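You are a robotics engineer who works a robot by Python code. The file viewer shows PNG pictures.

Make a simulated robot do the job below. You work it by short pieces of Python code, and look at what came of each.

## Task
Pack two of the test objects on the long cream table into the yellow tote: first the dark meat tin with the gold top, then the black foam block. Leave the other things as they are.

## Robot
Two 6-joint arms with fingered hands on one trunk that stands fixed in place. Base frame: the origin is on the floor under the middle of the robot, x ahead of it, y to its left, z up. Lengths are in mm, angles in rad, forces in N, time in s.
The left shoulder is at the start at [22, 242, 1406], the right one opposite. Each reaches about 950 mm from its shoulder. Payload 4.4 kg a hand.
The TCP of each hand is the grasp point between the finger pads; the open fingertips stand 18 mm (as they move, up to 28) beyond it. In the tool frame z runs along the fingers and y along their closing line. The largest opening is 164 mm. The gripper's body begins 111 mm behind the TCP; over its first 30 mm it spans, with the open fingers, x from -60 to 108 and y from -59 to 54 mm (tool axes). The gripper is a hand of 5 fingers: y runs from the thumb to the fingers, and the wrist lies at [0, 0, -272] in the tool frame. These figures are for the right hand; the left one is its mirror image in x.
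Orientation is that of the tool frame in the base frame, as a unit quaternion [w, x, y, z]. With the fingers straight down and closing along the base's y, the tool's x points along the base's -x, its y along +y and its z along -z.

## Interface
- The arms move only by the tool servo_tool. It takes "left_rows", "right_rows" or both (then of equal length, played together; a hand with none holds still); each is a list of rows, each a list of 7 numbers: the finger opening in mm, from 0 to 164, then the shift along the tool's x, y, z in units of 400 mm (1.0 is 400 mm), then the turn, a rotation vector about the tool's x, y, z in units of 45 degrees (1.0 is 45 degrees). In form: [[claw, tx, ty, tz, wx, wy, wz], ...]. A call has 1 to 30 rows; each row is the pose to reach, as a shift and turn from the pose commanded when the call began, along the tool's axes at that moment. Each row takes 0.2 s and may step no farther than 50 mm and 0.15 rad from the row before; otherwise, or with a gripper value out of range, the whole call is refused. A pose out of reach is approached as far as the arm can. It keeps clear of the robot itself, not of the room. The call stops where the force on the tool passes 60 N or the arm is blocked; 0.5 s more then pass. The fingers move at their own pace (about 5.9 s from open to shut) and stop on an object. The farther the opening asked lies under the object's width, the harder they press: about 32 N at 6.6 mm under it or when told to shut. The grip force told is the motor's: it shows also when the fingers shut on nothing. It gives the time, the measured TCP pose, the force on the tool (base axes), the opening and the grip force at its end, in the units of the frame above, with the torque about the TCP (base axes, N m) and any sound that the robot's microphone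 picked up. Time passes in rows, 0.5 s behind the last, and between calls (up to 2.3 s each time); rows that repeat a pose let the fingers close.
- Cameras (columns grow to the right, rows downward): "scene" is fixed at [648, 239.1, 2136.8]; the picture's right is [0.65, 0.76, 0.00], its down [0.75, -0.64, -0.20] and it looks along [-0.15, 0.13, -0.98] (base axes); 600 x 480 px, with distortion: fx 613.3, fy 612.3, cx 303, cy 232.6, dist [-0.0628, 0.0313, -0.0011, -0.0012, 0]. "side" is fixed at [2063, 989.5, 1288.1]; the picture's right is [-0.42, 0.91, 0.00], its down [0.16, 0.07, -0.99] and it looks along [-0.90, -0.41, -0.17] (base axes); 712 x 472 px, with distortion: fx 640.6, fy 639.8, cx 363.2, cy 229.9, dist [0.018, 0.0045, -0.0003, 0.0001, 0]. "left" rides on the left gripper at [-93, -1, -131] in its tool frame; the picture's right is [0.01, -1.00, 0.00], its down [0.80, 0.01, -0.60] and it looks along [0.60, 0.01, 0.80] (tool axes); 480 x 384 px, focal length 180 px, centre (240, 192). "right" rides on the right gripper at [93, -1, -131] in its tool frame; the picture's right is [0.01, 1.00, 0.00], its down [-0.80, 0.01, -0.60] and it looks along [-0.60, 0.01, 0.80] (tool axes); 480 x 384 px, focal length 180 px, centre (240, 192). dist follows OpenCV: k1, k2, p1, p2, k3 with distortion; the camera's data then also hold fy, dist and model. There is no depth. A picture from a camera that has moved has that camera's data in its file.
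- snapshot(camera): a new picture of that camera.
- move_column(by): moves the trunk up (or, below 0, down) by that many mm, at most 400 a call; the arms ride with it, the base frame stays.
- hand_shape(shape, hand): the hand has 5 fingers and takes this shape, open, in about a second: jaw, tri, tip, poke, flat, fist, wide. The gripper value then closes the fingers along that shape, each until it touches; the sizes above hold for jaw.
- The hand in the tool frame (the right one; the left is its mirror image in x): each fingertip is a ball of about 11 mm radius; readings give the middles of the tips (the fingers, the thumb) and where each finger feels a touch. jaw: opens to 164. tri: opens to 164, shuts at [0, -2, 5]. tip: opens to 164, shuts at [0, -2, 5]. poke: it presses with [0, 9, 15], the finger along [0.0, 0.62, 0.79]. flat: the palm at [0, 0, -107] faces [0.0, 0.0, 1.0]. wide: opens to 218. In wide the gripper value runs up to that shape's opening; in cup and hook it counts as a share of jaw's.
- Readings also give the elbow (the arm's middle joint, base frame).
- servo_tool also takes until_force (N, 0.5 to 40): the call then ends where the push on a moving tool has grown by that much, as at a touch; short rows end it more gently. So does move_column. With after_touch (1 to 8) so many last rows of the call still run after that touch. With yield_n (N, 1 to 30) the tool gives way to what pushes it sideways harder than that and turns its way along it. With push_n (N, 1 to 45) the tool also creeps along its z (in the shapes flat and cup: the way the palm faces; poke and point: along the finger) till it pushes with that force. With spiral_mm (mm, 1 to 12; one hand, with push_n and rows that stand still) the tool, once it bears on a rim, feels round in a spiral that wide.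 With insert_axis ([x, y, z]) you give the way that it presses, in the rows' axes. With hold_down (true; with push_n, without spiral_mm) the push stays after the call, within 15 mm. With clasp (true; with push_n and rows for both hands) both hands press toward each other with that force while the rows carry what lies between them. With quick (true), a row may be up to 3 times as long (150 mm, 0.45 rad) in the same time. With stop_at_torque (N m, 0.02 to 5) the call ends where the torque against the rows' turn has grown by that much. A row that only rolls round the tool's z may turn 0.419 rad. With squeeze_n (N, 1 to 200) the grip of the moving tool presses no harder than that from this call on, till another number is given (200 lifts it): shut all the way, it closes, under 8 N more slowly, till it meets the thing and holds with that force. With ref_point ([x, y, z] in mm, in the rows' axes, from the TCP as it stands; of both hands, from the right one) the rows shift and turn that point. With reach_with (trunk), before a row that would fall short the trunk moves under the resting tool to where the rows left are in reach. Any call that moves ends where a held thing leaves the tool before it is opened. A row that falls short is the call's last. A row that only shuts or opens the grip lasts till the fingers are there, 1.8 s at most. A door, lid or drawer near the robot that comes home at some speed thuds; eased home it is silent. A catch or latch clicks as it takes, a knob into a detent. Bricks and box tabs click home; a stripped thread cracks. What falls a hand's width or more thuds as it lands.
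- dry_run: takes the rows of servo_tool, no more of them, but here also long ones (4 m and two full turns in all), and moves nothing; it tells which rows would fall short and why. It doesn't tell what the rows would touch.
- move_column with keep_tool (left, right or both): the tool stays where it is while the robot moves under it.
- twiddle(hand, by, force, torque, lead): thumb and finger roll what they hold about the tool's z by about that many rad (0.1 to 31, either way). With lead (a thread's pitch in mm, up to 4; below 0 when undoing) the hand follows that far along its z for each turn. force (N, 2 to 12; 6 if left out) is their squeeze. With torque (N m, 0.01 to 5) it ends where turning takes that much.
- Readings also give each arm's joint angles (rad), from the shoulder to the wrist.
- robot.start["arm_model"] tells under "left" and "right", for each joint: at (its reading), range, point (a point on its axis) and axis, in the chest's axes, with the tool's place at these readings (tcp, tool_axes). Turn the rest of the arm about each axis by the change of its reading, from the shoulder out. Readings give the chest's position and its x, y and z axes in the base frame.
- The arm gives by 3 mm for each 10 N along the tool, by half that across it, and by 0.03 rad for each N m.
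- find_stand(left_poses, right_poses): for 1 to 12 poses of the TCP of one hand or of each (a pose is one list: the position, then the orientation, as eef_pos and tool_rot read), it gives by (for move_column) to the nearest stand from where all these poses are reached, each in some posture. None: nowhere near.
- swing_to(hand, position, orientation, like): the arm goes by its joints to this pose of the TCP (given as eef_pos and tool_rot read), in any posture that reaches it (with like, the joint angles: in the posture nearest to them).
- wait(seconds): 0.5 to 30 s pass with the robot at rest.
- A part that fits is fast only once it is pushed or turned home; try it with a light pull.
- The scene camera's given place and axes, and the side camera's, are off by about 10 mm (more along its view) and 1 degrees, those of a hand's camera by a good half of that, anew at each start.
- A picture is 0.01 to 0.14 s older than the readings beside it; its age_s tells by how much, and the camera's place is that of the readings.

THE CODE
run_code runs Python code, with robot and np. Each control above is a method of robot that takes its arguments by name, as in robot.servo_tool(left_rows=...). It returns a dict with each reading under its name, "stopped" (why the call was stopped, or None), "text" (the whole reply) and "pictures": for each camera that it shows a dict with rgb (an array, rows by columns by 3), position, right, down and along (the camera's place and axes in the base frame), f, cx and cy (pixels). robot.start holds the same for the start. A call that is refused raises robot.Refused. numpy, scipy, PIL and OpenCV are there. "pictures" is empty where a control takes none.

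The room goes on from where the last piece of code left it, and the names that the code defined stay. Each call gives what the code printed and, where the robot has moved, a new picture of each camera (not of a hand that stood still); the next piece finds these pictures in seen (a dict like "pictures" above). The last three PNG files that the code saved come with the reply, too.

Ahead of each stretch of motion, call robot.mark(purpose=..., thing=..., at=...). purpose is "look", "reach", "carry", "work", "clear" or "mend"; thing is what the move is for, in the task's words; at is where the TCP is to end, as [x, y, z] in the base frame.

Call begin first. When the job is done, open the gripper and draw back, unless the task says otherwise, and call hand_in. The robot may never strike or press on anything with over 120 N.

Request:
begin()

```text
The code runs in /workdir/runs/start0.
time: 0.0
left_eef_pos: [336.5, 408.6, 1102.4]
left_tool_rot: [-0.001, 0.0, 1.0, 0.0]
left_wrist_force: [-0.8, -0.3, -0.1]
left_wrist_torque: [0.0, -0.01, 0.01]
left_finger_gap: 163.7
left_gripper_force: 0.1
left_shape: jaw
left_fingertips: [[-43.2, 93.2, 5.4], [-13.8, 92.9, 5.7], [14.4, 93.2, 6.2], [43.1, 92.7, 5.8], [0.3, -97.2, 2.5]]
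left_joint angles: [0.047, 1.323, 0.0, 2.239, -1.74, 1.758, -0.899]
left_elbow: [60.3, 584.6, 1323.8]
right_eef_pos: [384.8, -612.6, 1099.6]
right_tool_rot: [0.001, 0.0, 1.0, 0.0]
right_wrist_force: [-0.1, -0.5, -0.6]
right_wrist_torque: [0.0, -0.04, -0.02]
right_finger_gap: 164.1
right_gripper_force: 0.1
right_shape: jaw
right_fingertips: [[42.6, 93.1, 7.3], [14.5, 92.4, 6.7], [-14.7, 93.3, 7.0], [-42.4, 93.3, 6.5], [-0.1, -96.4, 3.6]]
right_joint angles: [-0.855, 2.368, 0.0, 1.548, 2.525, -0.78, -1.92]
right_elbow: [152.3, -509.9, 1585.0]
trunk travel left (down, up): [-658.0, 84.0]
chest position: [6.3, -0.9, 1404.9]
chest axes: [[1.0, 0.0, -0.0054], [0.0, 1.0, 0.0004], [0.0054, -0.0004, 1.0]]
at 0 s; pictures: scene, right, left, side
```

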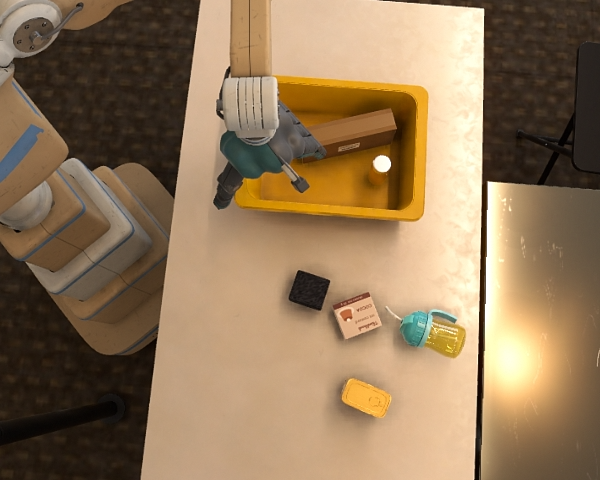

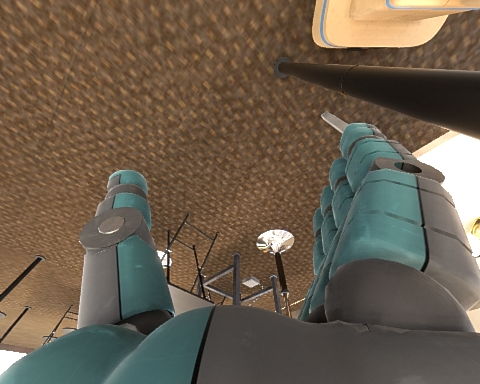

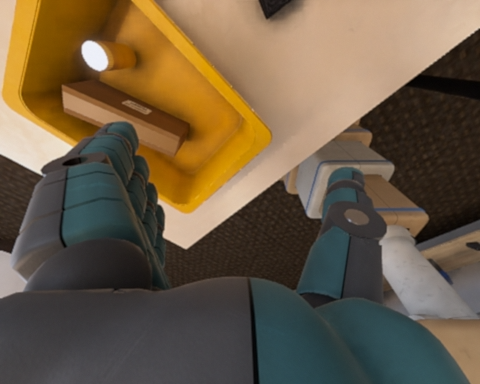

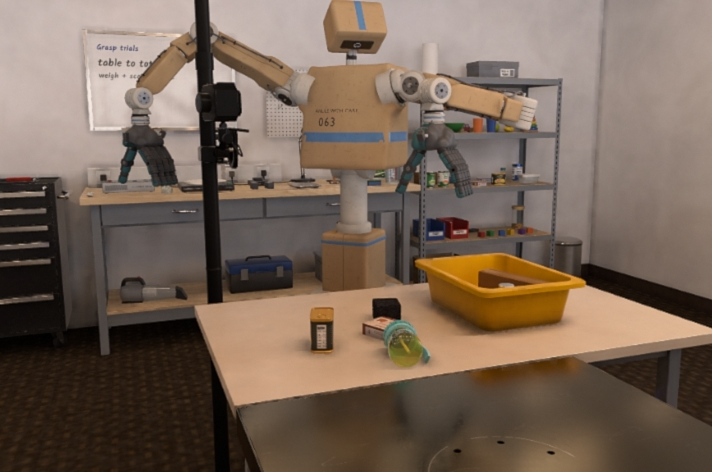

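```python
import cv2
from PIL import Image
S=robot.start
print(S.keys())
P=S['pictures']
for k,v in P.items():
    print(k,{a:(b if a!='rgb' else b.shape) for a,b in v.items()})
print(S['arm_model'])
def crop(p,x0,y0,x1,y1,s,name):
    im=Image.fromarray(p['rgb'][y0:y1,x0:x1]).resize(((x1-x0)*s,(y1-y0)*s),Image.BICUBIC); im.save(name)
crop(P['scene'],270,250,490,440,5,'a.png')
crop(P['side'],290,280,450,380,7,'b.png')
crop(P['scene'],210,60,450,240,5,'c.png')
```

```text
dict_keys(['stopped', 'text', 'time', 'left_eef_pos', 'left_tool_rot', 'left_wrist_force', 'left_wrist_torque', 'left_finger_gap', 'left_gripper_force', 'left_shape', 'left_fingertips', 'left_joint angles', 'left_elbow', 'right_eef_pos', 'right_tool_rot', 'right_wrist_force', 'right_wrist_torque', 'right_finger_gap', 'right_gripper_force', 'right_shape', 'right_fingertips', 'right_joint angles', 'right_elbow', 'trunk travel left (down, up)', 'chest position', 'chest axes', 'pictures', 'arm_model'])
scene {'position': array([ 648. ,  239.1, 2136.8]), 'right': array([0.6489, 0.7609, 0.    ]), 'down': array([ 0.7455, -0.6357, -0.2003]), 'along': array([-0.1524,  0.1299, -0.9797]), 'f': 613.3, 'cx': 303.0, 'cy': 232.6, 'fy': 612.3, 'dist': array([-0.0628,  0.0313, -0.0011, -0.0012,  0.    ]), 'model': 'radial', 'age_s': 0.092, 'rgb': (480, 600, 3)}
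right {'position': array([ 291.3, -613.5, 1232.6]), 'right': array([-0.0134,  0.9999,  0.0013]), 'down': array([0.8008, 0.01  , 0.5987]), 'along': array([ 0.5987,  0.009 , -0.801 ]), 'f': 180.5, 'cx': 240.0, 'cy': 192.0, 'age_s': 0.026, 'rgb': (384, 480, 3)}
left {'position': array([ 429.5,  408.4, 1233.2]), 'right': array([-0.0118, -0.9999,  0.    ]), 'down': array([-0.7985,  0.0095,  0.6019]), 'along': array([-0.6019,  0.0071, -0.7985]), 'f': 180.5, 'cx': 240.0, 'cy': 192.0, 'age_s': 0.023, 'rgb': (384, 480, 3)}
side {'position': array([2063. ,  989.5, 1288.1]), 'right': array([-0.4162,  0.9093,  0.    ]), 'down': array([ 0.1553,  0.0711, -0.9853]), 'along': array([-0.8959, -0.4101, -0.1708]), 'f': 640.6, 'cx': 363.2, 'cy': 229.9, 'fy': 639.8, 'dist': array([ 0.018 ,  0.0045, -0.0003,  0.0001,  0.    ]), 'model': 'radial', 'age_s': 0.091, 'rgb': (472, 712, 3)}
{'left': {'at': [0.04765, 1.32261, 0.0, 2.23943, -1.74062, 1.75737, -0.89867], 'range': [[-1.15192, 2.96706], [-0.40143, 2.56563], [0.0, 0.0], [0.03491, 2.51327], [-2.86234, 2.86234], [-2.00713, 2.00713], [-3.00197, 3.00197]], 'point': [[14.5, 170.9, 1.0], [15.5, 242.9, 1.0], [18.2, 345.7, -25.0], [55.4, 585.1, -84.2], [155.3, 544.4, -69.2], [325.7, 408.6, -26.9], [326.1, 408.6, -81.9]], 'axis': [[0.0012, -0.9554, -0.2952], [0.9987, -0.0141, 0.0495], [0.0, 0.0, 0.0], [0.0445, -0.2464, -0.9682], [-0.7676, 0.6118, -0.191], [0.6226, 0.7825, 0.0041], [-0.007, 0.0003, 1.0]], 'slides': [False, False, False, False, False, False, False], 'tcp': [327.6, 408.5, -298.8], 'tool_axes': [[-1.0, 0.0001, -0.007], [0.0001, 1.0, -0.0003], [0.007, -0.0003, -1.0]]}, 'right': {'at': [-0.85469, 2.36806, 0.0, 1.54758, 2.52497, -0.78069, -1.91969], 'range': [[-1.15192, 2.96706], [-0.40143, 2.56563], [0.0, 0.0], [0.03491, 2.51327], [-2.86234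, 2.86234], [-2.00713, 2.00713], [-3.00197, 3.00197]], 'point': [[14.5, -169.9, 1.2], [-1.6, -239.7, 8.1], [36.3, -318.9, 67.6], [145.2, -510.7, 184.2], [225.5, -558.7, 128.4], [373.6, -612.0, -28.0], [374.1, -612.0, -83.0]], 'axis': [[-0.0012, -0.9552, 0.2959], [-0.6593, 0.2232, 0.718], [0.0, 0.0, 0.0], [0.6613, 0.6264, 0.4126], [0.6674, -0.2404, -0.7048], [-0.3416, -0.9398, -0.0029], [0.0085, 0.0, -1.0]], 'slides': [False, False, False, False, False, False, False], 'tcp': [375.9, -612.0, -300.0], 'tool_axes': [[-1.0, -0.0002, -0.0085], [-0.0002, 1.0, 0.0], [0.0085, 0.0, -1.0]]}}
at 0 s; pictures: a.png, b.png, c.png
```

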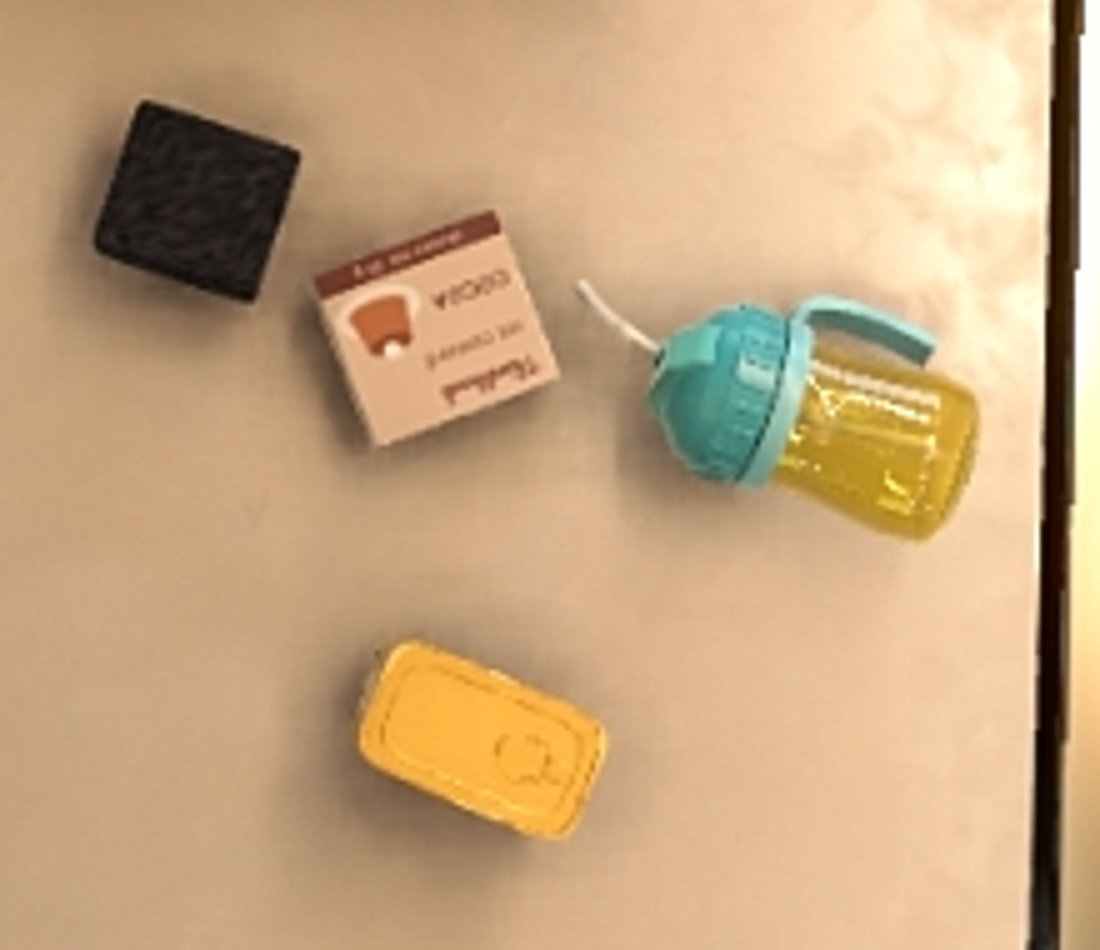

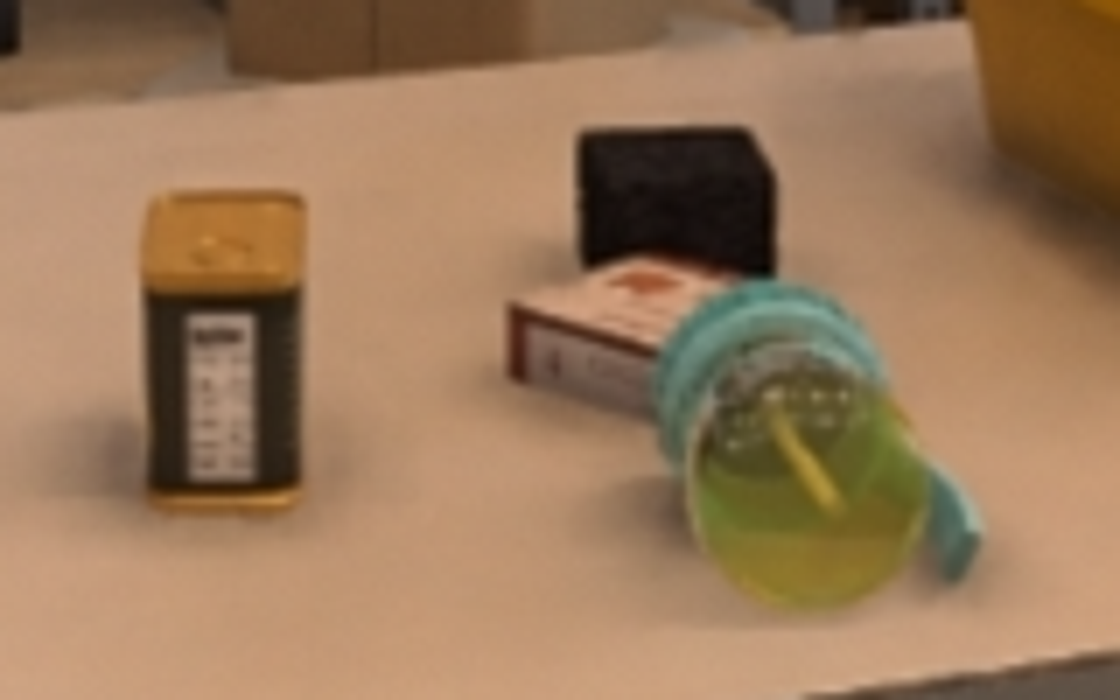

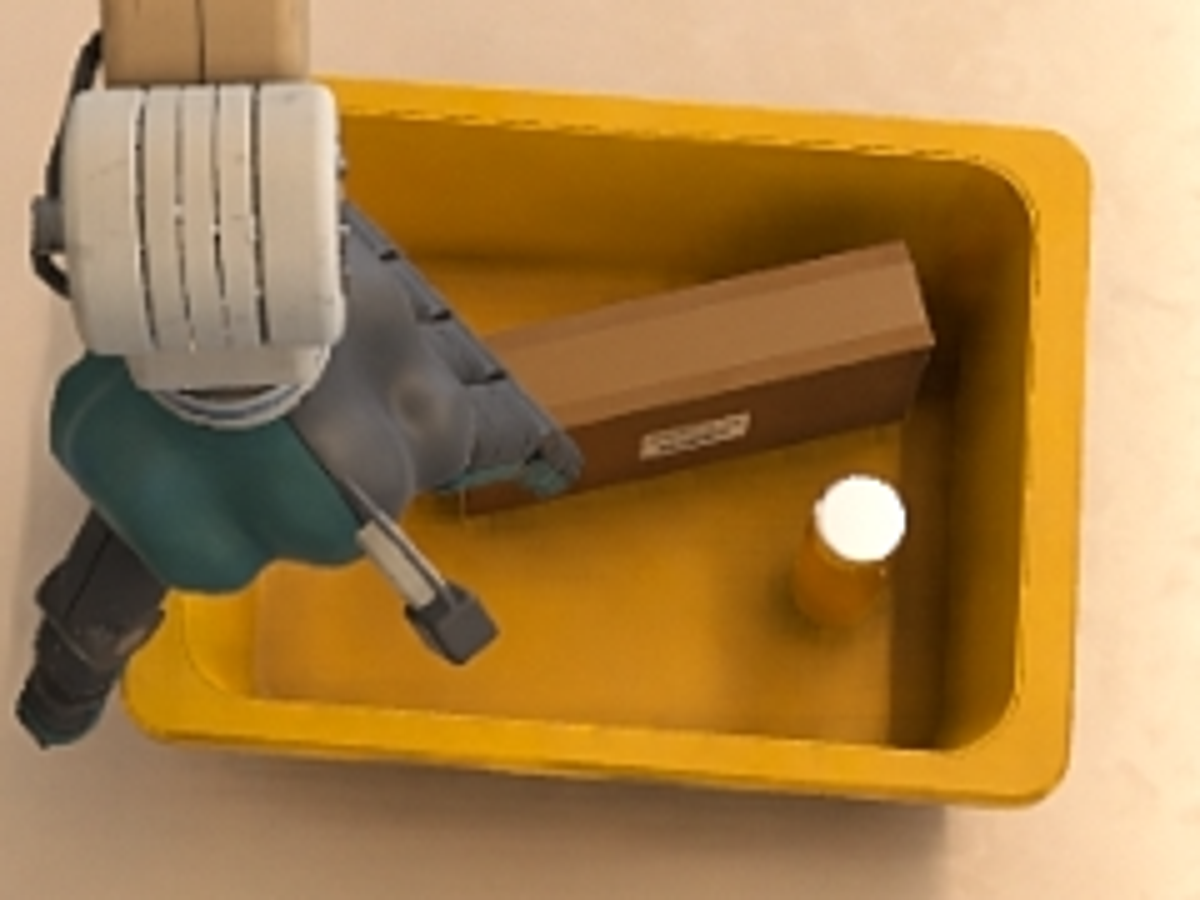

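```python
def KD(p):
    K=np.array([[p['f'],0,p['cx']],[0,p.get('fy',p['f']),p['cy']],[0,0,1.]])
    return K,np.array(p.get('dist',np.zeros(5)),float)
def Rc(p): return np.array([p['right'],p['down'],p['along']],float).T
def ray(p,u,v):
    K,D=KD(p)
    q=cv2.undistortPoints(np.array([[[u,v]]],float),K,D)[0,0]
    d=Rc(p)@np.array([q[0],q[1],1]); return np.array(p['position'],float),d/np.linalg.norm(d)
def onz(p,u,v,z):
    o,d=ray(p,u,v); return o+d*(z-o[2])/d[2]
def proj(p,X):
    K,D=KD(p); X=np.atleast_2d(np.array(X,float))
    c=(X-p['position'])@Rc(p)
    return cv2.projectPoints(c.reshape(-1,1,3),np.zeros(3),np.zeros(3),K,D)[0].reshape(-1,2)
def tri(obs):
    A=np.zeros((3,3));b=np.zeros(3);L=[]
    for p,u,v in obs:
        o,d=ray(p,u,v);M=np.eye(3)-np.outer(d,d);A+=M;b+=M@o;L.append((o,M))
    X=np.linalg.solve(A,b)
    return X.round(1),[round(float(np.linalg.norm(M@(X-o))),1) for o,M in L]
np.set_printoptions(suppress=True,precision=3,linewidth=150)
sc,sd,lf=P['scene'],P['side'],P['left']
def A_(x,y): return (sc,270+(x+.5)/5-.5,250+(y+.5)/5-.5)
def B_(x,y): return (sd,290+(x+.5)/7-.5,280+(y+.5)/7-.5)
def C_(x,y): return (sc,210+(x+.5)/5-.5,60+(y+.5)/5-.5)
print('tin top centre',tri([A_(484,740),B_(224,230)]))
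print('foam top back-left',tri([A_(96,240),B_(580,130)]))
print('foam top back-right',tri([A_(143,100),B_(748,127)]))
print('foam top front-right',tri([A_(301,153),B_(776,175)]))
print('cocoa corner',tri([A_(378,445),B_(508,305)]))
print('pill',tri([C_(860,518),(sd,506,285),(lf,94,55)]))
print('box corner',tri([C_(934,344),(lf,62,90)]))
crop(P['side'],400,240,600,345,6,'a.png')
crop(P['left'],0,0,320,256,4,'b.png')
crop(P['side'],170,0,460,440,3,'c.png')
```

```text
tin top centre (array([791.4, 291.8, 840.8]), [7.6, 7.6])
foam top back-left (array([527.5, 305.6, 808. ]), [7.8, 7.8])
foam top back-right (array([493.8, 361.5, 806.7]), [8.4, 8.4])
foam top front-right (array([556.7, 398.2, 808.8]), [8.0, 8.0])
cocoa corner (array([673.7, 342.1, 785.9]), [7.8, 7.8])
pill (array([437.1, 647.4, 859.3]), [9.4, 6.4, 3.8])
box corner (array([396.6, 714.3, 876.4]), [10.8, 10.8])
at 0 s; pictures: a.png, b.png, c.png
```

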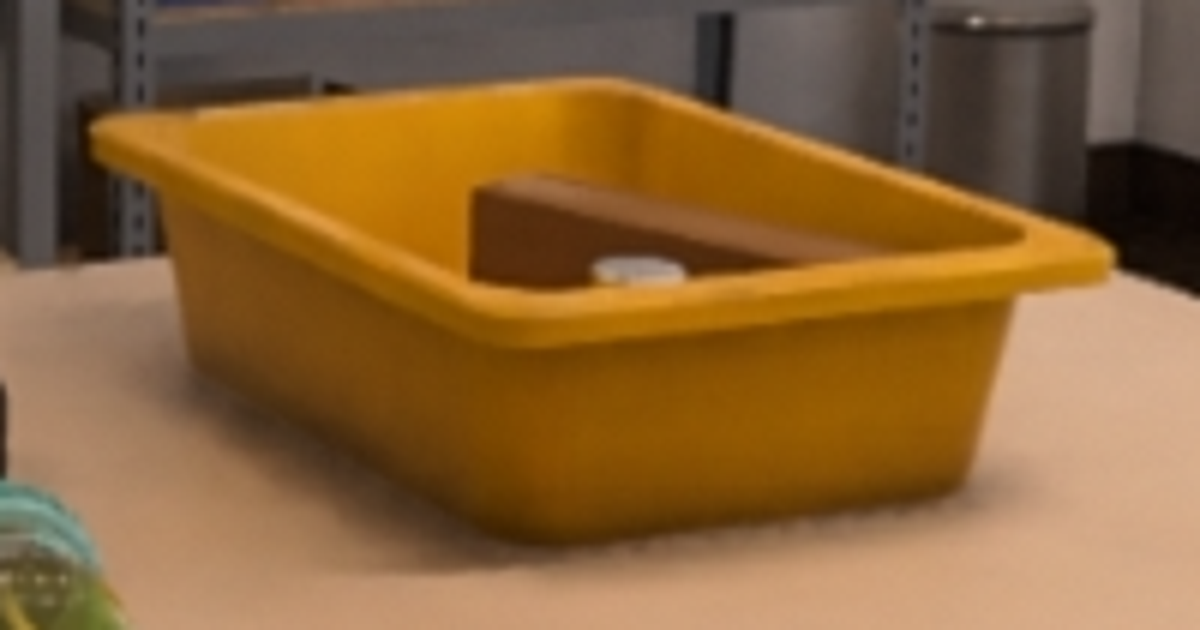

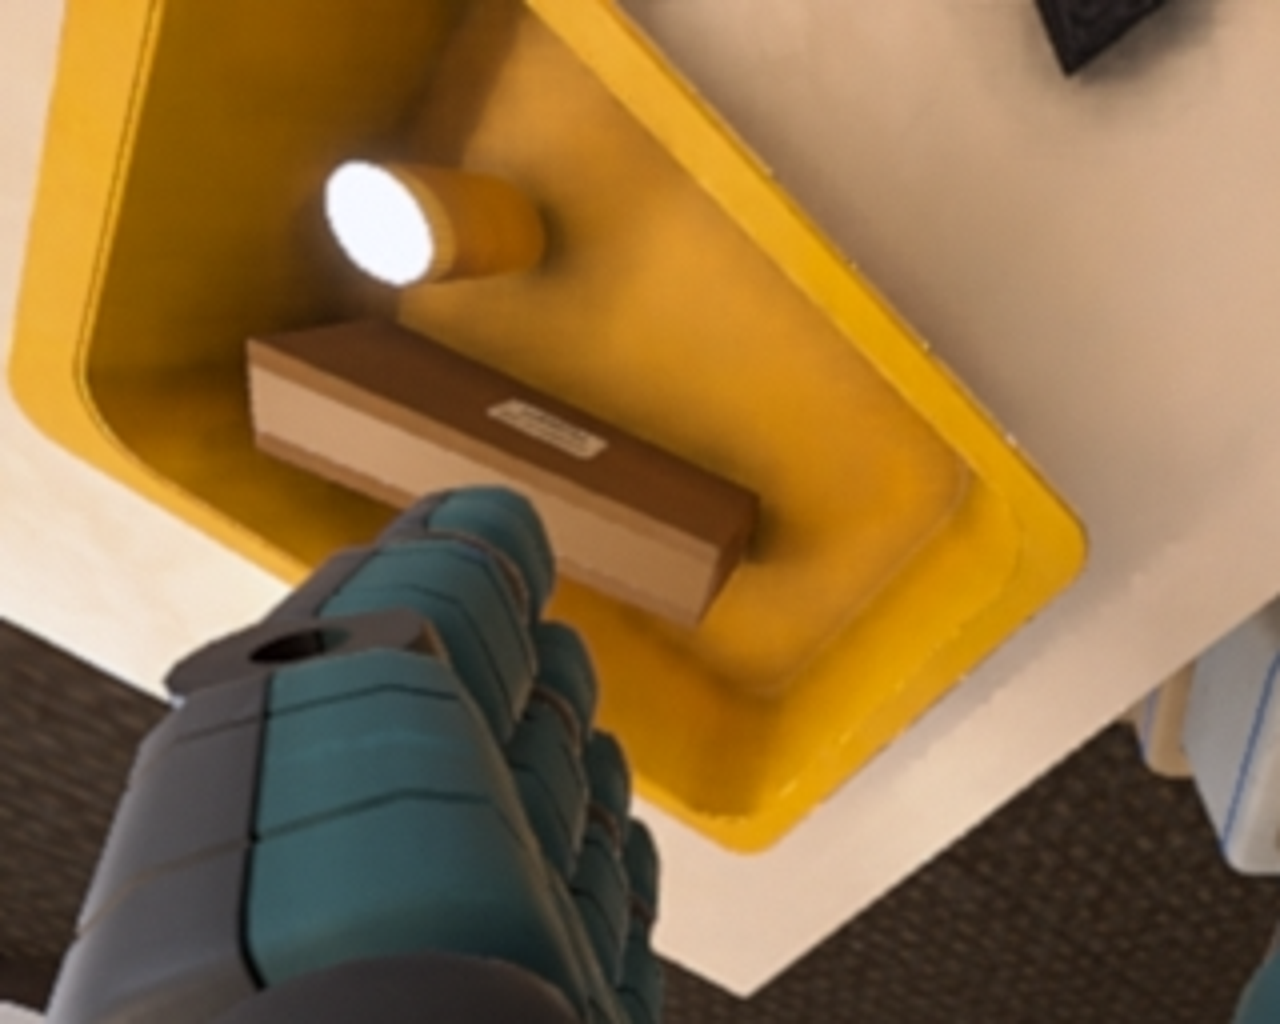

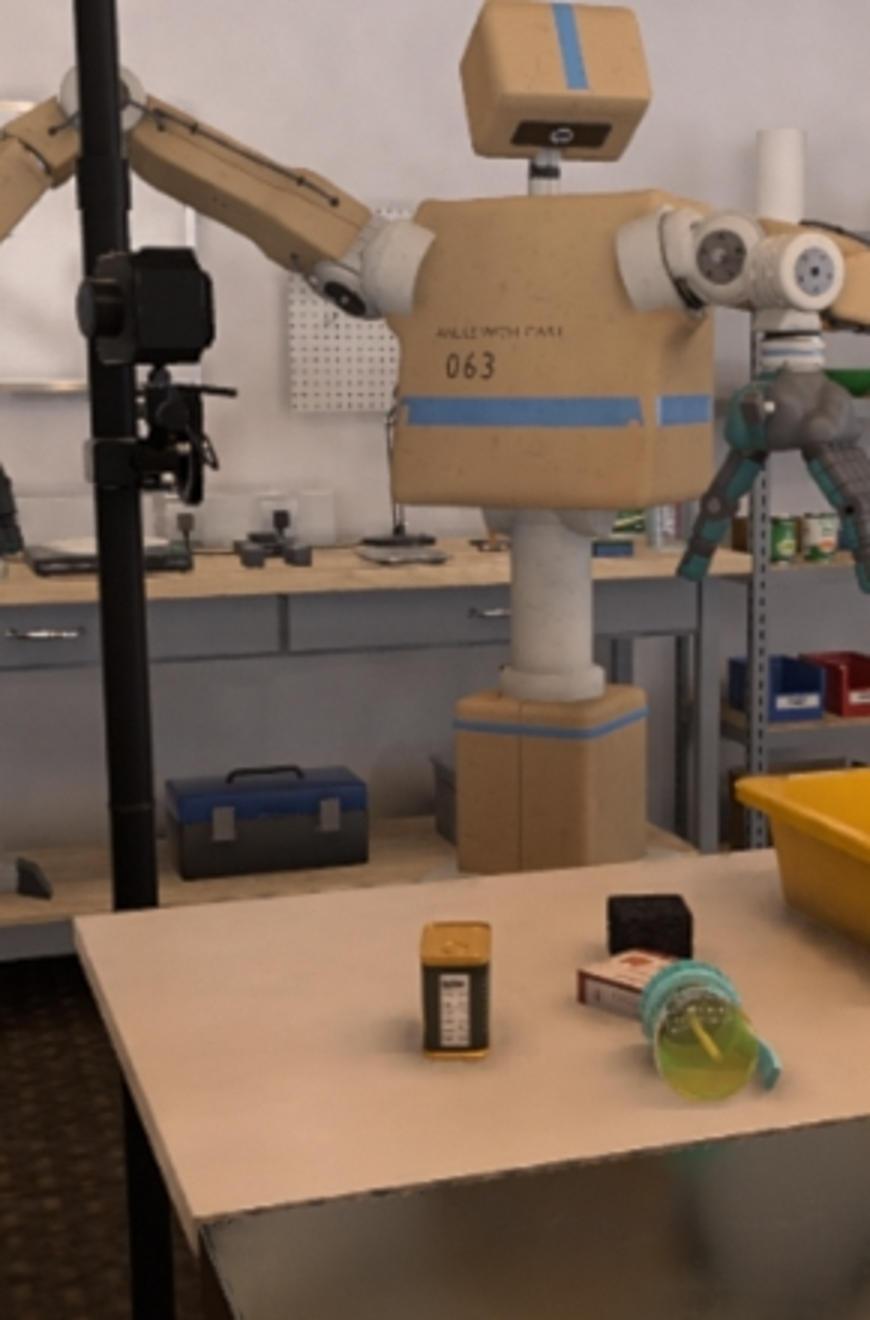

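```python
from scipy.spatial.transform import Rotation as Ro, Slerp
from PIL import ImageDraw
def Rq(q): return Ro.from_quat([q[1],q[2],q[3],q[0]]).as_matrix()
def qR(R):
    q=Ro.from_matrix(R).as_quat(); return [q[3],q[0],q[1],q[2]]
def tips(r,h): return np.array(r[h+'_eef_pos'])+np.array(r[h+'_fingertips'])@Rq(r[h+'_tool_rot']).T
def over(p,x0,y0,x1,y1,s,pts,name=None,gam=1.0,rad=3):
    a=(255*(p['rgb'][y0:y1,x0:x1]/255.)**gam).astype(np.uint8)
    im=Image.fromarray(a).resize(((x1-x0)*s,(y1-y0)*s),Image.BICUBIC)
    d=ImageDraw.Draw(im)
    if len(pts):
      for u,v in proj(p,pts):
        x=(u-x0+.5)*s-.5;y=(v-y0+.5)*s-.5
        d.ellipse([x-rad,y-rad,x+rad,y+rad],outline=(255,0,0),width=2)
    if name: im.save(name)
    return im
TL=tips(S,'left');TR=tips(S,'right')
print(TL,TR)
over(sc,200,110,340,220,8,np.vstack([TL,lf['position']]),'a.png',.7)
over(sd,385,110,485,210,9,np.vstack([TL,lf['position']]),'b.png',.7)
over(sd,100,110,200,210,9,np.vstack([TR,P['right']['position']]),'c.png',.7)
```

```text
[[ 379.689  501.8   1096.914]
 [ 350.289  501.5   1096.672]
 [ 322.088  501.8   1096.229]
 [ 293.388  501.3   1096.686]
 [ 336.195  311.4   1099.901]] [[ 342.215 -519.5   1092.215]
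 [ 370.313 -520.2   1092.871]
 [ 399.514 -519.3   1092.629]
 [ 427.213 -519.3   1093.185]
 [ 384.907 -709.    1096.   ]]
at 0 s; pictures: a.png, b.png, c.png
```

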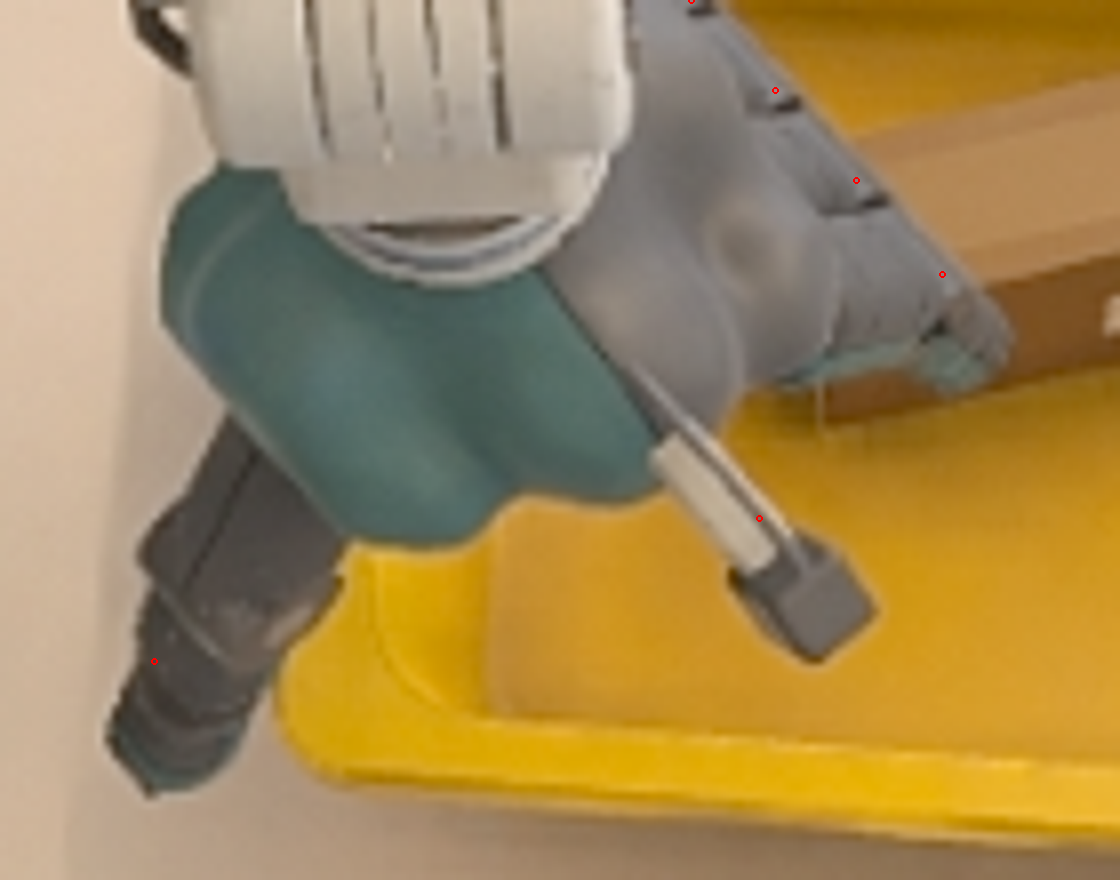

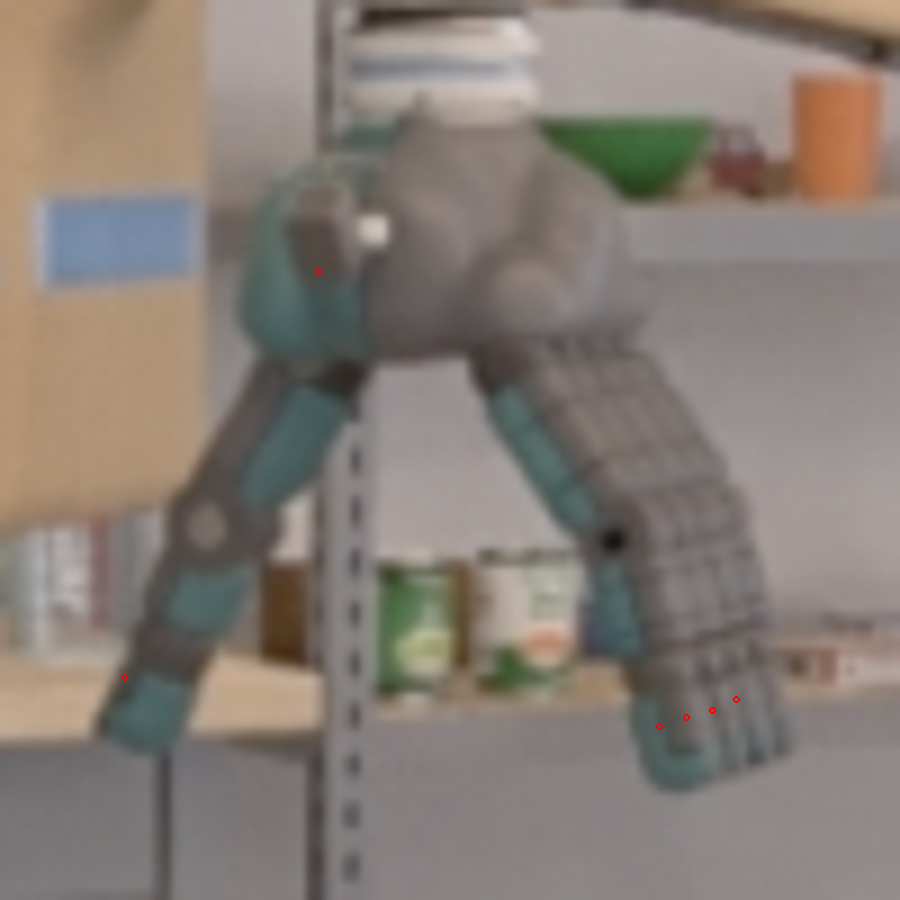

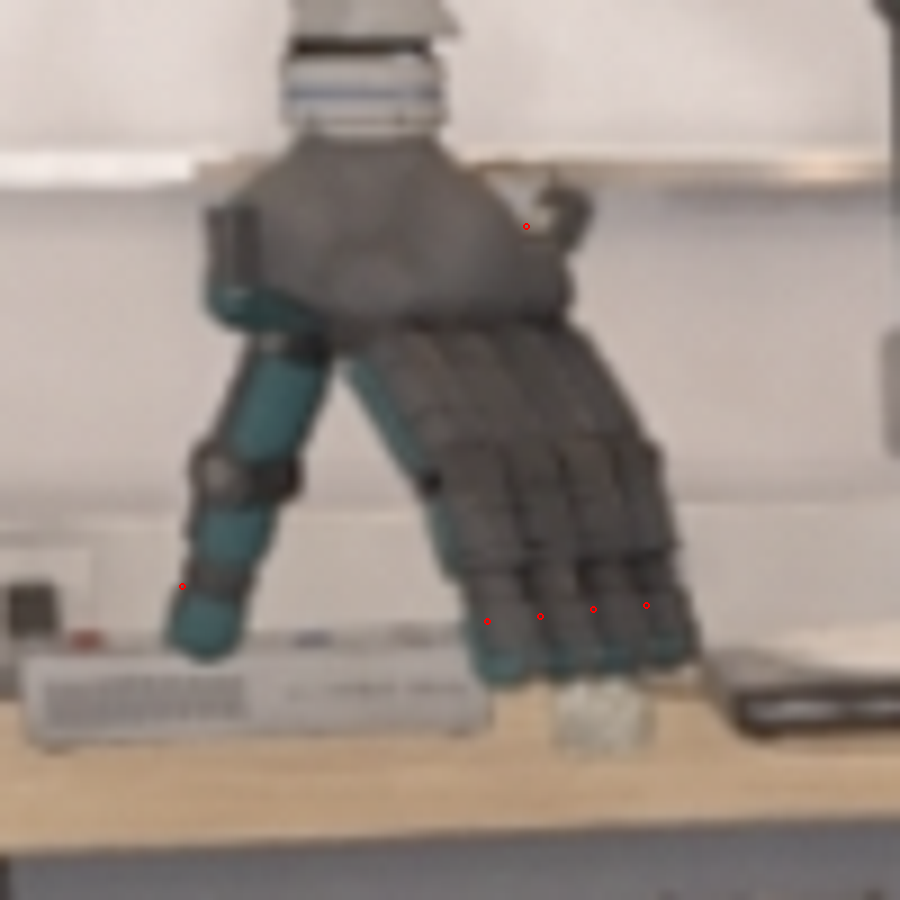

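```python
from scipy.optimize import least_squares
def px(x0,y0,s,x,y): return (x0+(x+.5)/s-.5,y0+(y+.5)/s-.5)
def adj(p,d):
    q=dict(p);R=Rc(p);U,_,V=np.linalg.svd(R);R=U@V
    q['position']=np.array(p['position'])+R@d[:3]
    R2=R@Ro.from_rotvec(d[3:]).as_matrix()
    q['right'],q['down'],q['along']=R2.T; return q
known=[('scene',sc,TL[4],px(200,110,8,168,740)),('scene',sc,TL[0],px(200,110,8,958,345)),
('side',sd,TL[4],px(385,110,9,143,718)),('side',sd,TL[0],px(385,110,9,677,758)),
('side',sd,TR[4],px(100,110,9,205,628)),('side',sd,TR[3],px(100,110,9,505,655)),('side',sd,TR[0],px(100,110,9,665,640))]
a=lambda x,y:('scene',sc,px(270,250,5,x,y)); b=lambda x,y:('side',sd,px(290,280,7,x,y)); c=lambda x,y:('scene',sc,px(210,60,5,x,y))
e=lambda x,y:('side',sd,px(400,240,6,x,y)); l=lambda x,y:('left',lf,px(0,0,4,x,y))
ties={'tin':[a(484,740),b(224,230)],'f1':[a(96,240),b(580,130)],'f2':[a(143,100),b(748,127),l(1070,76)],'f3':[a(301,153),b(776,175)],
'cocoa':[a(378,445),b(508,305)],'pill':[c(860,518),e(638,268),l(379,222)],'box1':[c(934,344),l(248,341)],'box2':[c(904,241),l(255,447)],
'box3':[e(472,188),l(722,546)],'box4':[e(535,173),l(696,627)],'box5':[c(466,516),l(760,497)]}
def bundle():
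    names=list(ties);X0=[tri([(p,*uv) for _,p,uv in ties[n]])[0] for n in names]
    sig={'scene':np.array([7,7,12,.012,.012,.012]),'side':np.array([7,7,12,.012,.012,.012]),'left':np.array([4,4,6,.007,.007,.007])}
    def un(x): return {k:x[6*i:6*i+6]*sig[k] for i,k in enumerate(sig)},x[18:].reshape(-1,3)
    def f(x):
        D,X=un(x);r=list(x[:18])
        for k,p,Xk,uv in known: r+=list((proj(adj(p,D[k]),Xk)[0]-uv)/(1.0 if k!='left' else 3.))
        for n,Xn in zip(names,X):
            for k,p,uv in ties[n]: r+=list((proj(adj(p,D[k]),Xn)[0]-uv)/0.7)
        return np.array(r)
    s=least_squares(f,np.r_[np.zeros(18),np.ravel(X0)],loss='soft_l1')
    D,X=un(s.x);print('res',np.round(s.fun,1))
    return D,dict(zip(names,X))
D,X=bundle();print(D)
for n in X:print(n,X[n].round(1))
sc2,sd2,lf2=adj(sc,D['scene']),adj(sd,D['side']),adj(lf,D['left'])
```

```text
res [-0.2 -0.7 -0.3  0.8 -0.2  0.9  0.2  0.1  0.2  0.5 -0.3  0.1  0.   0.9 -1.  -0.1  0.4 -0.3  0.5 -0.3 -0.6 -0.2 -0.2 -0.8  0.   0.1 -0.3 -0.6  0.1
  0.3 -0.   0.2  0.  -0.  -0.  -0.  -0.2  0.4  0.6 -0.  -0.2 -0.4  0.5  0.2  0.4 -0.3 -0.   0.1  0.1 -0.  -0.   0.1  0.1 -0.   0.6  0.6 -0.6  0.1
 -0.3  0.8 -0.2 -0.3  0.1 -0.3 -0.1 -0.1  0.  -0.1 -1.   0.3 -0.5  0.3  0.5 -0.2  0.3 -0.2  0.2  0.   0.1  0.1]
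{'scene': array([-1.279, -4.788, -3.999,  0.009, -0.002,  0.011]), 'side': array([ 1.488,  0.623,  1.804,  0.006, -0.004,  0.001]), 'left': array([ 0.174,  3.69 , -5.718, -0.   ,  0.002, -0.002])}
tin [778.4 288.8 846.3]
f1 [514.8 304.2 816.2]
f2 [480.6 360.6 814.7]
f3 [544.4 396.6 816.9]
cocoa [660.6 339.8 792.5]
pill [432.3 645.1 871.8]
box1 [391.7 726.1 867.8]
box2 [347.7 749.  868.4]
box3 [296.4 535.4 867.5]
box4 [251.7 557.7 868.8]
box5 [283.  546.1 735.7]
at 0 s; pictures: none, as the robot has not moved
```

```python
def zat(p,uv,xy):
    o,d=ray(p,*uv);t=np.dot(np.array(xy)-o[:2],d[:2])/np.dot(d[:2],d[:2]);return o+t*d
tc=[onz(sc2,*px(270,250,5,*q),846) for q in [(402,634),(616,724),(566,848),(350,755)]]
print(np.array(tc)); print([np.linalg.norm(tc[i]-tc[(i+1)%4]) for i in range(4)])
dl=(tc[1]-tc[0]+tc[2]-tc[3]);print('tin long angle',np.degrees(np.arctan2(dl[1],dl[0])))
fr=(tc[1]+tc[2])/2
print('tin front bottom',zat(sd2,px(290,280,7,225,510),fr[:2]),'top',zat(sd2,px(290,280,7,222,272),fr[:2]))
fc=[onz(sc2,*px(270,250,5,*q),816) for q in [(142,98),(303,152),(253,305),(93,245)]]
print(np.array(fc),np.mean(fc,0)); print([np.linalg.norm(fc[i]-fc[(i+1)%4]) for i in range(4)])
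dl=(fc[1]-fc[0]+fc[2]-fc[3]);print('foam angle',np.degrees(np.arctan2(dl[1],dl[0])))
cc=[onz(sc2,*px(270,250,5,*q),792) for q in [(312,272),(494,208),(560,378),(378,445)]];print('cocoa',np.array(cc))
print('rim corner',tri([(sc2,*px(210,60,5,135,725)),(sd2,*px(400,240,6,92,128)),(lf2,*px(0,0,4,1088,545))]))
print('rim corner',tri([(sc2,*px(210,60,5,1080,145)),(sd2,*px(400,240,6,1112,248)),(lf2,*px(0,0,4,12,400))]))
def ortho(p,z,x0=50,x1=1100,y0=-200,y1=900,s=1.0):
    xs=np.arange(x1,x0,-1/s);ys=np.arange(y1,y0,-1/s)
    G=np.stack(np.meshgrid(xs,ys,indexing='ij'),-1);G=np.dstack([G,np.full(G.shape[:2],z)])
    uv=proj(p,G.reshape(-1,3)).reshape(*G.shape[:2],2).astype(np.float32)
    im=Image.fromarray(cv2.remap(p['rgb'],uv[...,0],uv[...,1],cv2.INTER_CUBIC));d=ImageDraw.Draw(im)
    for x in range(int(np.ceil(x0/100))*100,x1,100): d.line([0,(x1-x)*s,im.size[0],(x1-x)*s],fill=(0,150,255));d.text((2,(x1-x)*s),'x%d'%x,fill=(255,0,0))
    for y in range(int(np.ceil(y0/100))*100,y1,100): d.line([(y1-y)*s,0,(y1-y)*s,im.size[1]],fill=(0,150,255));d.text(((y1-y)*s+2,2),'y%d'%y,fill=(255,0,0))
    return im
ortho(sc2,765).save('a.png'); ortho(sc2,890,50,650,300,900,1.6).save('b.png'); ortho(lf2,768,50,650,300,900,1.6).save('c.png')
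print('pole foot',onz(sc2,113,408,0), onz(P['right'],283,68,0))
```

```text
[[724.309 291.894 846.   ]
 [809.516 333.904 846.   ]
 [832.591 285.073 846.   ]
 [746.656 243.325 846.   ]]
[np.float64(95.00031065735695), np.float64(54.00808406088172), np.float64(95.5389965232294), np.float64(53.4637418098268)]
tin long angle 26.077544484738475
tin front bottom [820.286 310.89  764.959] top [820.301 310.863 846.36 ]
[[480.559 360.543 816.   ]
 [544.573 397.774 816.   ]
 [580.23  337.446 816.   ]
 [515.278 302.393 816.   ]] [530.16  349.539 816.   ]
[np.float64(74.05389501687127), np.float64(70.07706409700943), np.float64(73.80693199683247), np.float64(67.72648025738154)]
foam angle 29.269936144759576
cocoa [[585.235 368.322 792.   ]
 [616.955 447.655 792.   ]
 [691.349 419.219 792.   ]
 [660.59  339.97  792.   ]]
rim corner (array([299.4, 346. , 881.2]), [1.7, 0.4, 1.4])
rim corner (array([370.2, 832.7, 885.1]), [0.8, 1.9, 2.2])
pole foot [ 328.636 -354.005    0.   ] [ 337.445 -369.079    0.   ]
at 0 s; pictures: a.png, b.png, c.png
```

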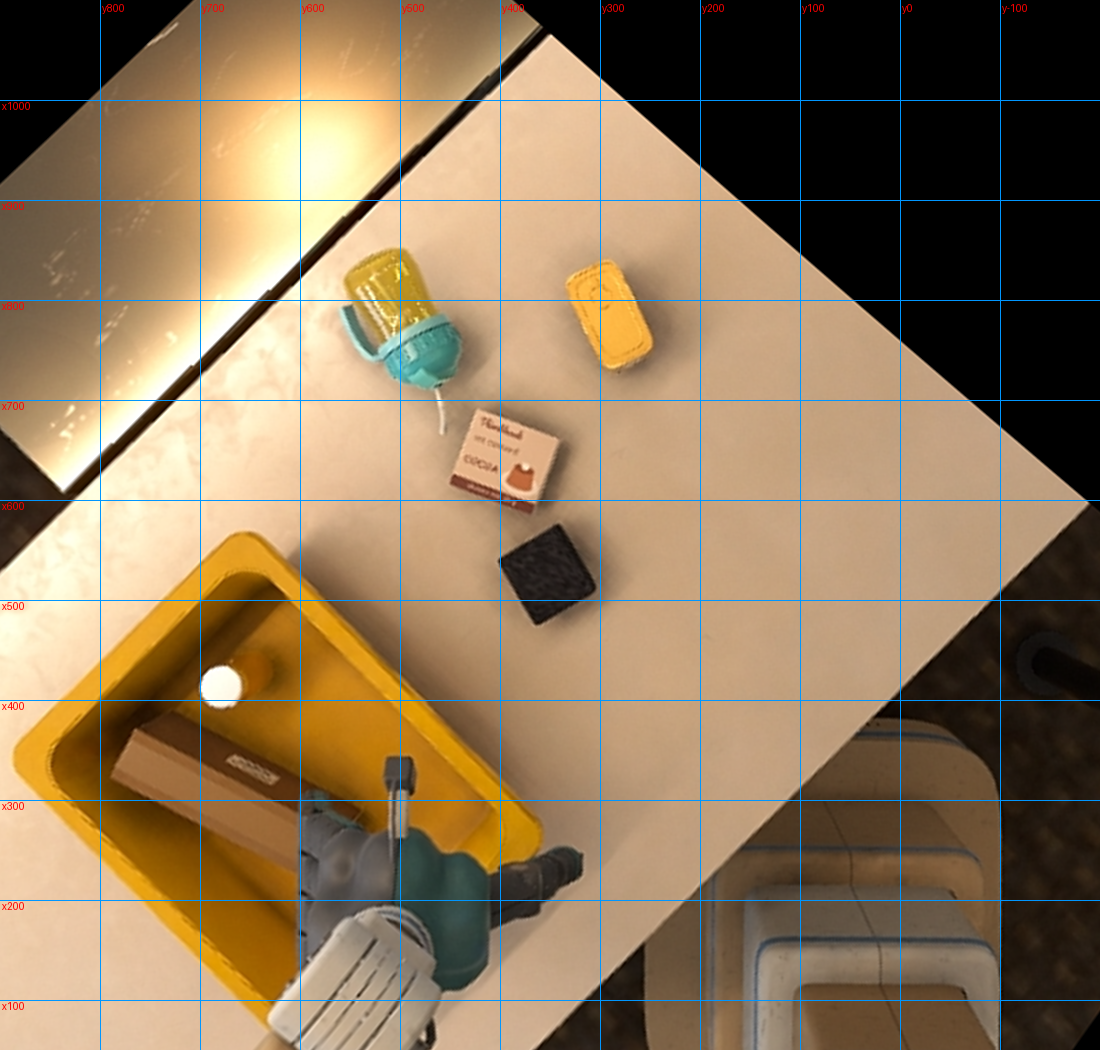

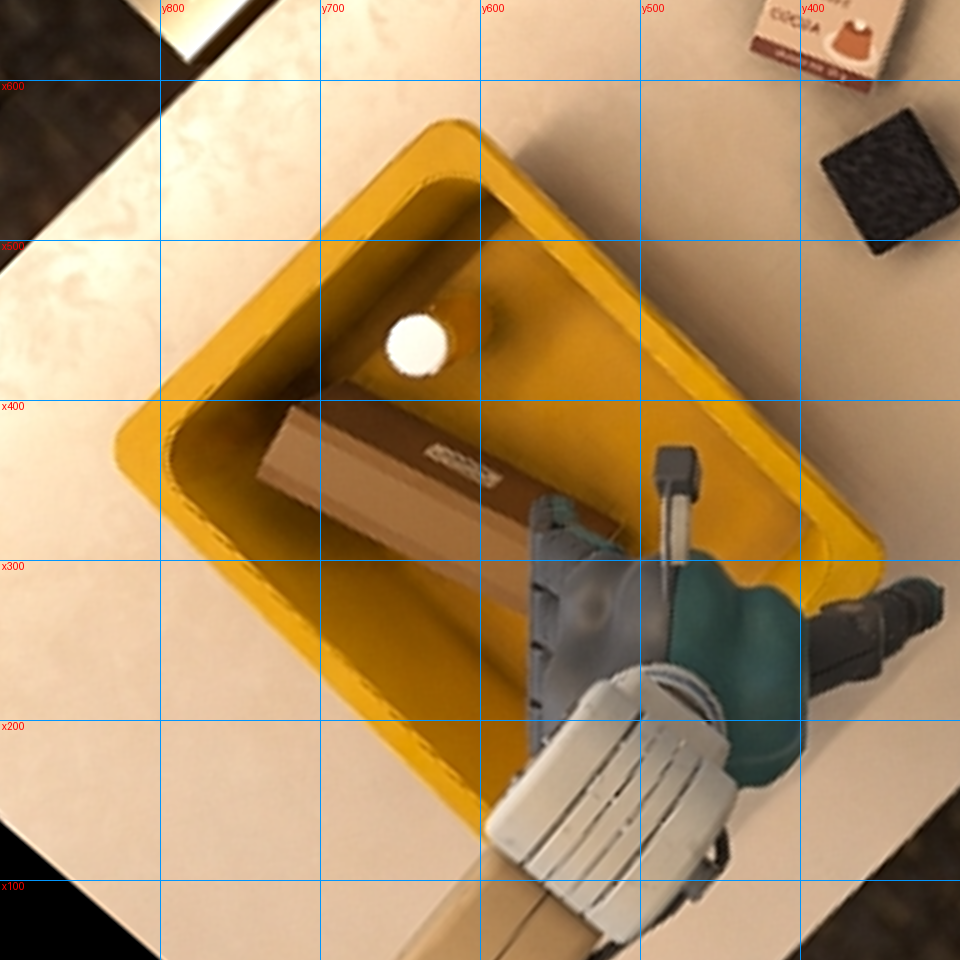

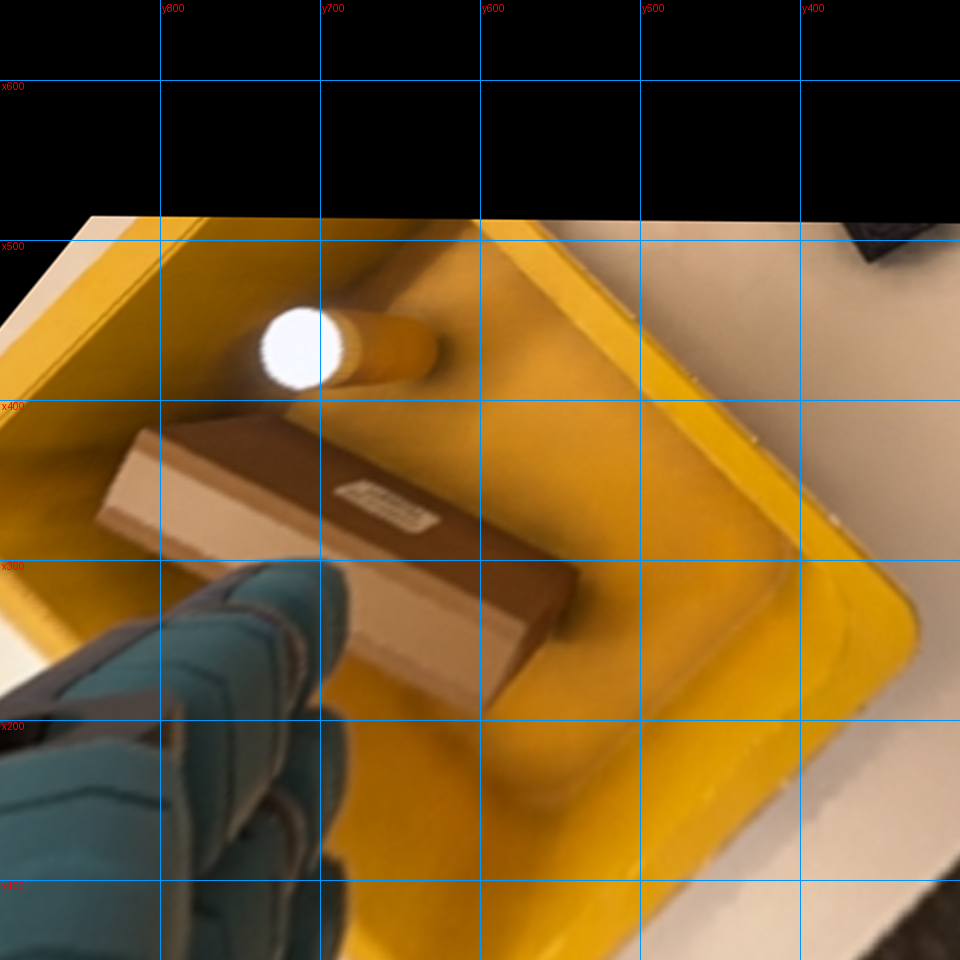

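```python
R0=np.diag([-1.,1,-1])
def Rt(yaw,tilt=0,roll=0):
    # tilt>0: fingers point toward the yaw heading
    return Ro.from_euler('z',yaw,degrees=True).as_matrix()@Ro.from_euler('y',-tilt,degrees=True).as_matrix()@Ro.from_euler('x',roll,degrees=True).as_matrix()@R0
print(Rt(26,30)[:,2])
for t in (0,10,15,20,25,30,40):
    r=robot.find_stand(left_poses=[[778,289,825]+qR(Rt(26,t))]); print(t,r if not isinstance(r,dict) else r['text'])
def rowsfor(p0,Ra,poses):
    return [[float(g)]+list(Ra.T@(np.array(p)-p0)/400)+list(Ro.from_matrix(Ra.T@R).as_rotvec()/(np.pi/4)) for g,p,R in poses]
p0=np.array(S['left_eef_pos']);Ra=Rq(S['left_tool_rot'])
for t in (0,20,30):
    print(robot.dry_run(left_rows=rowsfor(p0,Ra,[(100,[778,289,825],Rt(26,t))]))['text'])
```

```text
[ 0.449  0.219 -0.866]
0 by: None
10 by: None
15 by: None
20 by: -400.0
25 by: -400.0
30 by: -400.0
40 by: -500.0
left hand would fall short: row 1 (row 1: joint 5 at its end (1 is at the shoulder); short by 483.0 mm and 0.401 rad; no clear posture reaches the last pose from here; with reach_with the robot looks for a place from which the rows are in reach)
left fingertips at the last pose, as now bent (base frame): [[774.0, 391.0, 821.0], [748.0, 379.0, 821.0], [723.0, 366.0, 821.0], [697.0, 354.0, 821.0], [818.0, 202.0, 824.0]]
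left hand would fall short: row 1 (row 1: joint 5 at its end (1 is at the shoulder); short by 451.0 mm and 0.489 rad; the last pose is in reach with the trunk moved by -150.0 mm; with reach_with the robot looks for a place from which the rows are in reach)
left fingertips at the last pose, as now bent (base frame): [[773.0, 391.0, 836.0], [749.0, 379.0, 826.0], [725.0, 368.0, 816.0], [701.0, 356.0, 807.0], [819.0, 202.0, 824.0]]
left hand would fall short: row 1 (row 1: joint 4 at its end (1 is at the shoulder); short by 254.0 mm and 0.332 rad; the last pose is in reach with the trunk moved by -200.0 mm; with reach_with the robot looks for a place from which the rows are in reach)
left fingertips at the last pose, as now bent (base frame): [[771.0, 390.0, 843.0], [749.0, 379.0, 829.0], [727.0, 368.0, 815.0], [704.0, 357.0, 800.0], [820.0, 202.0, 824.0]]
at 0 s; pictures: scene, side
```

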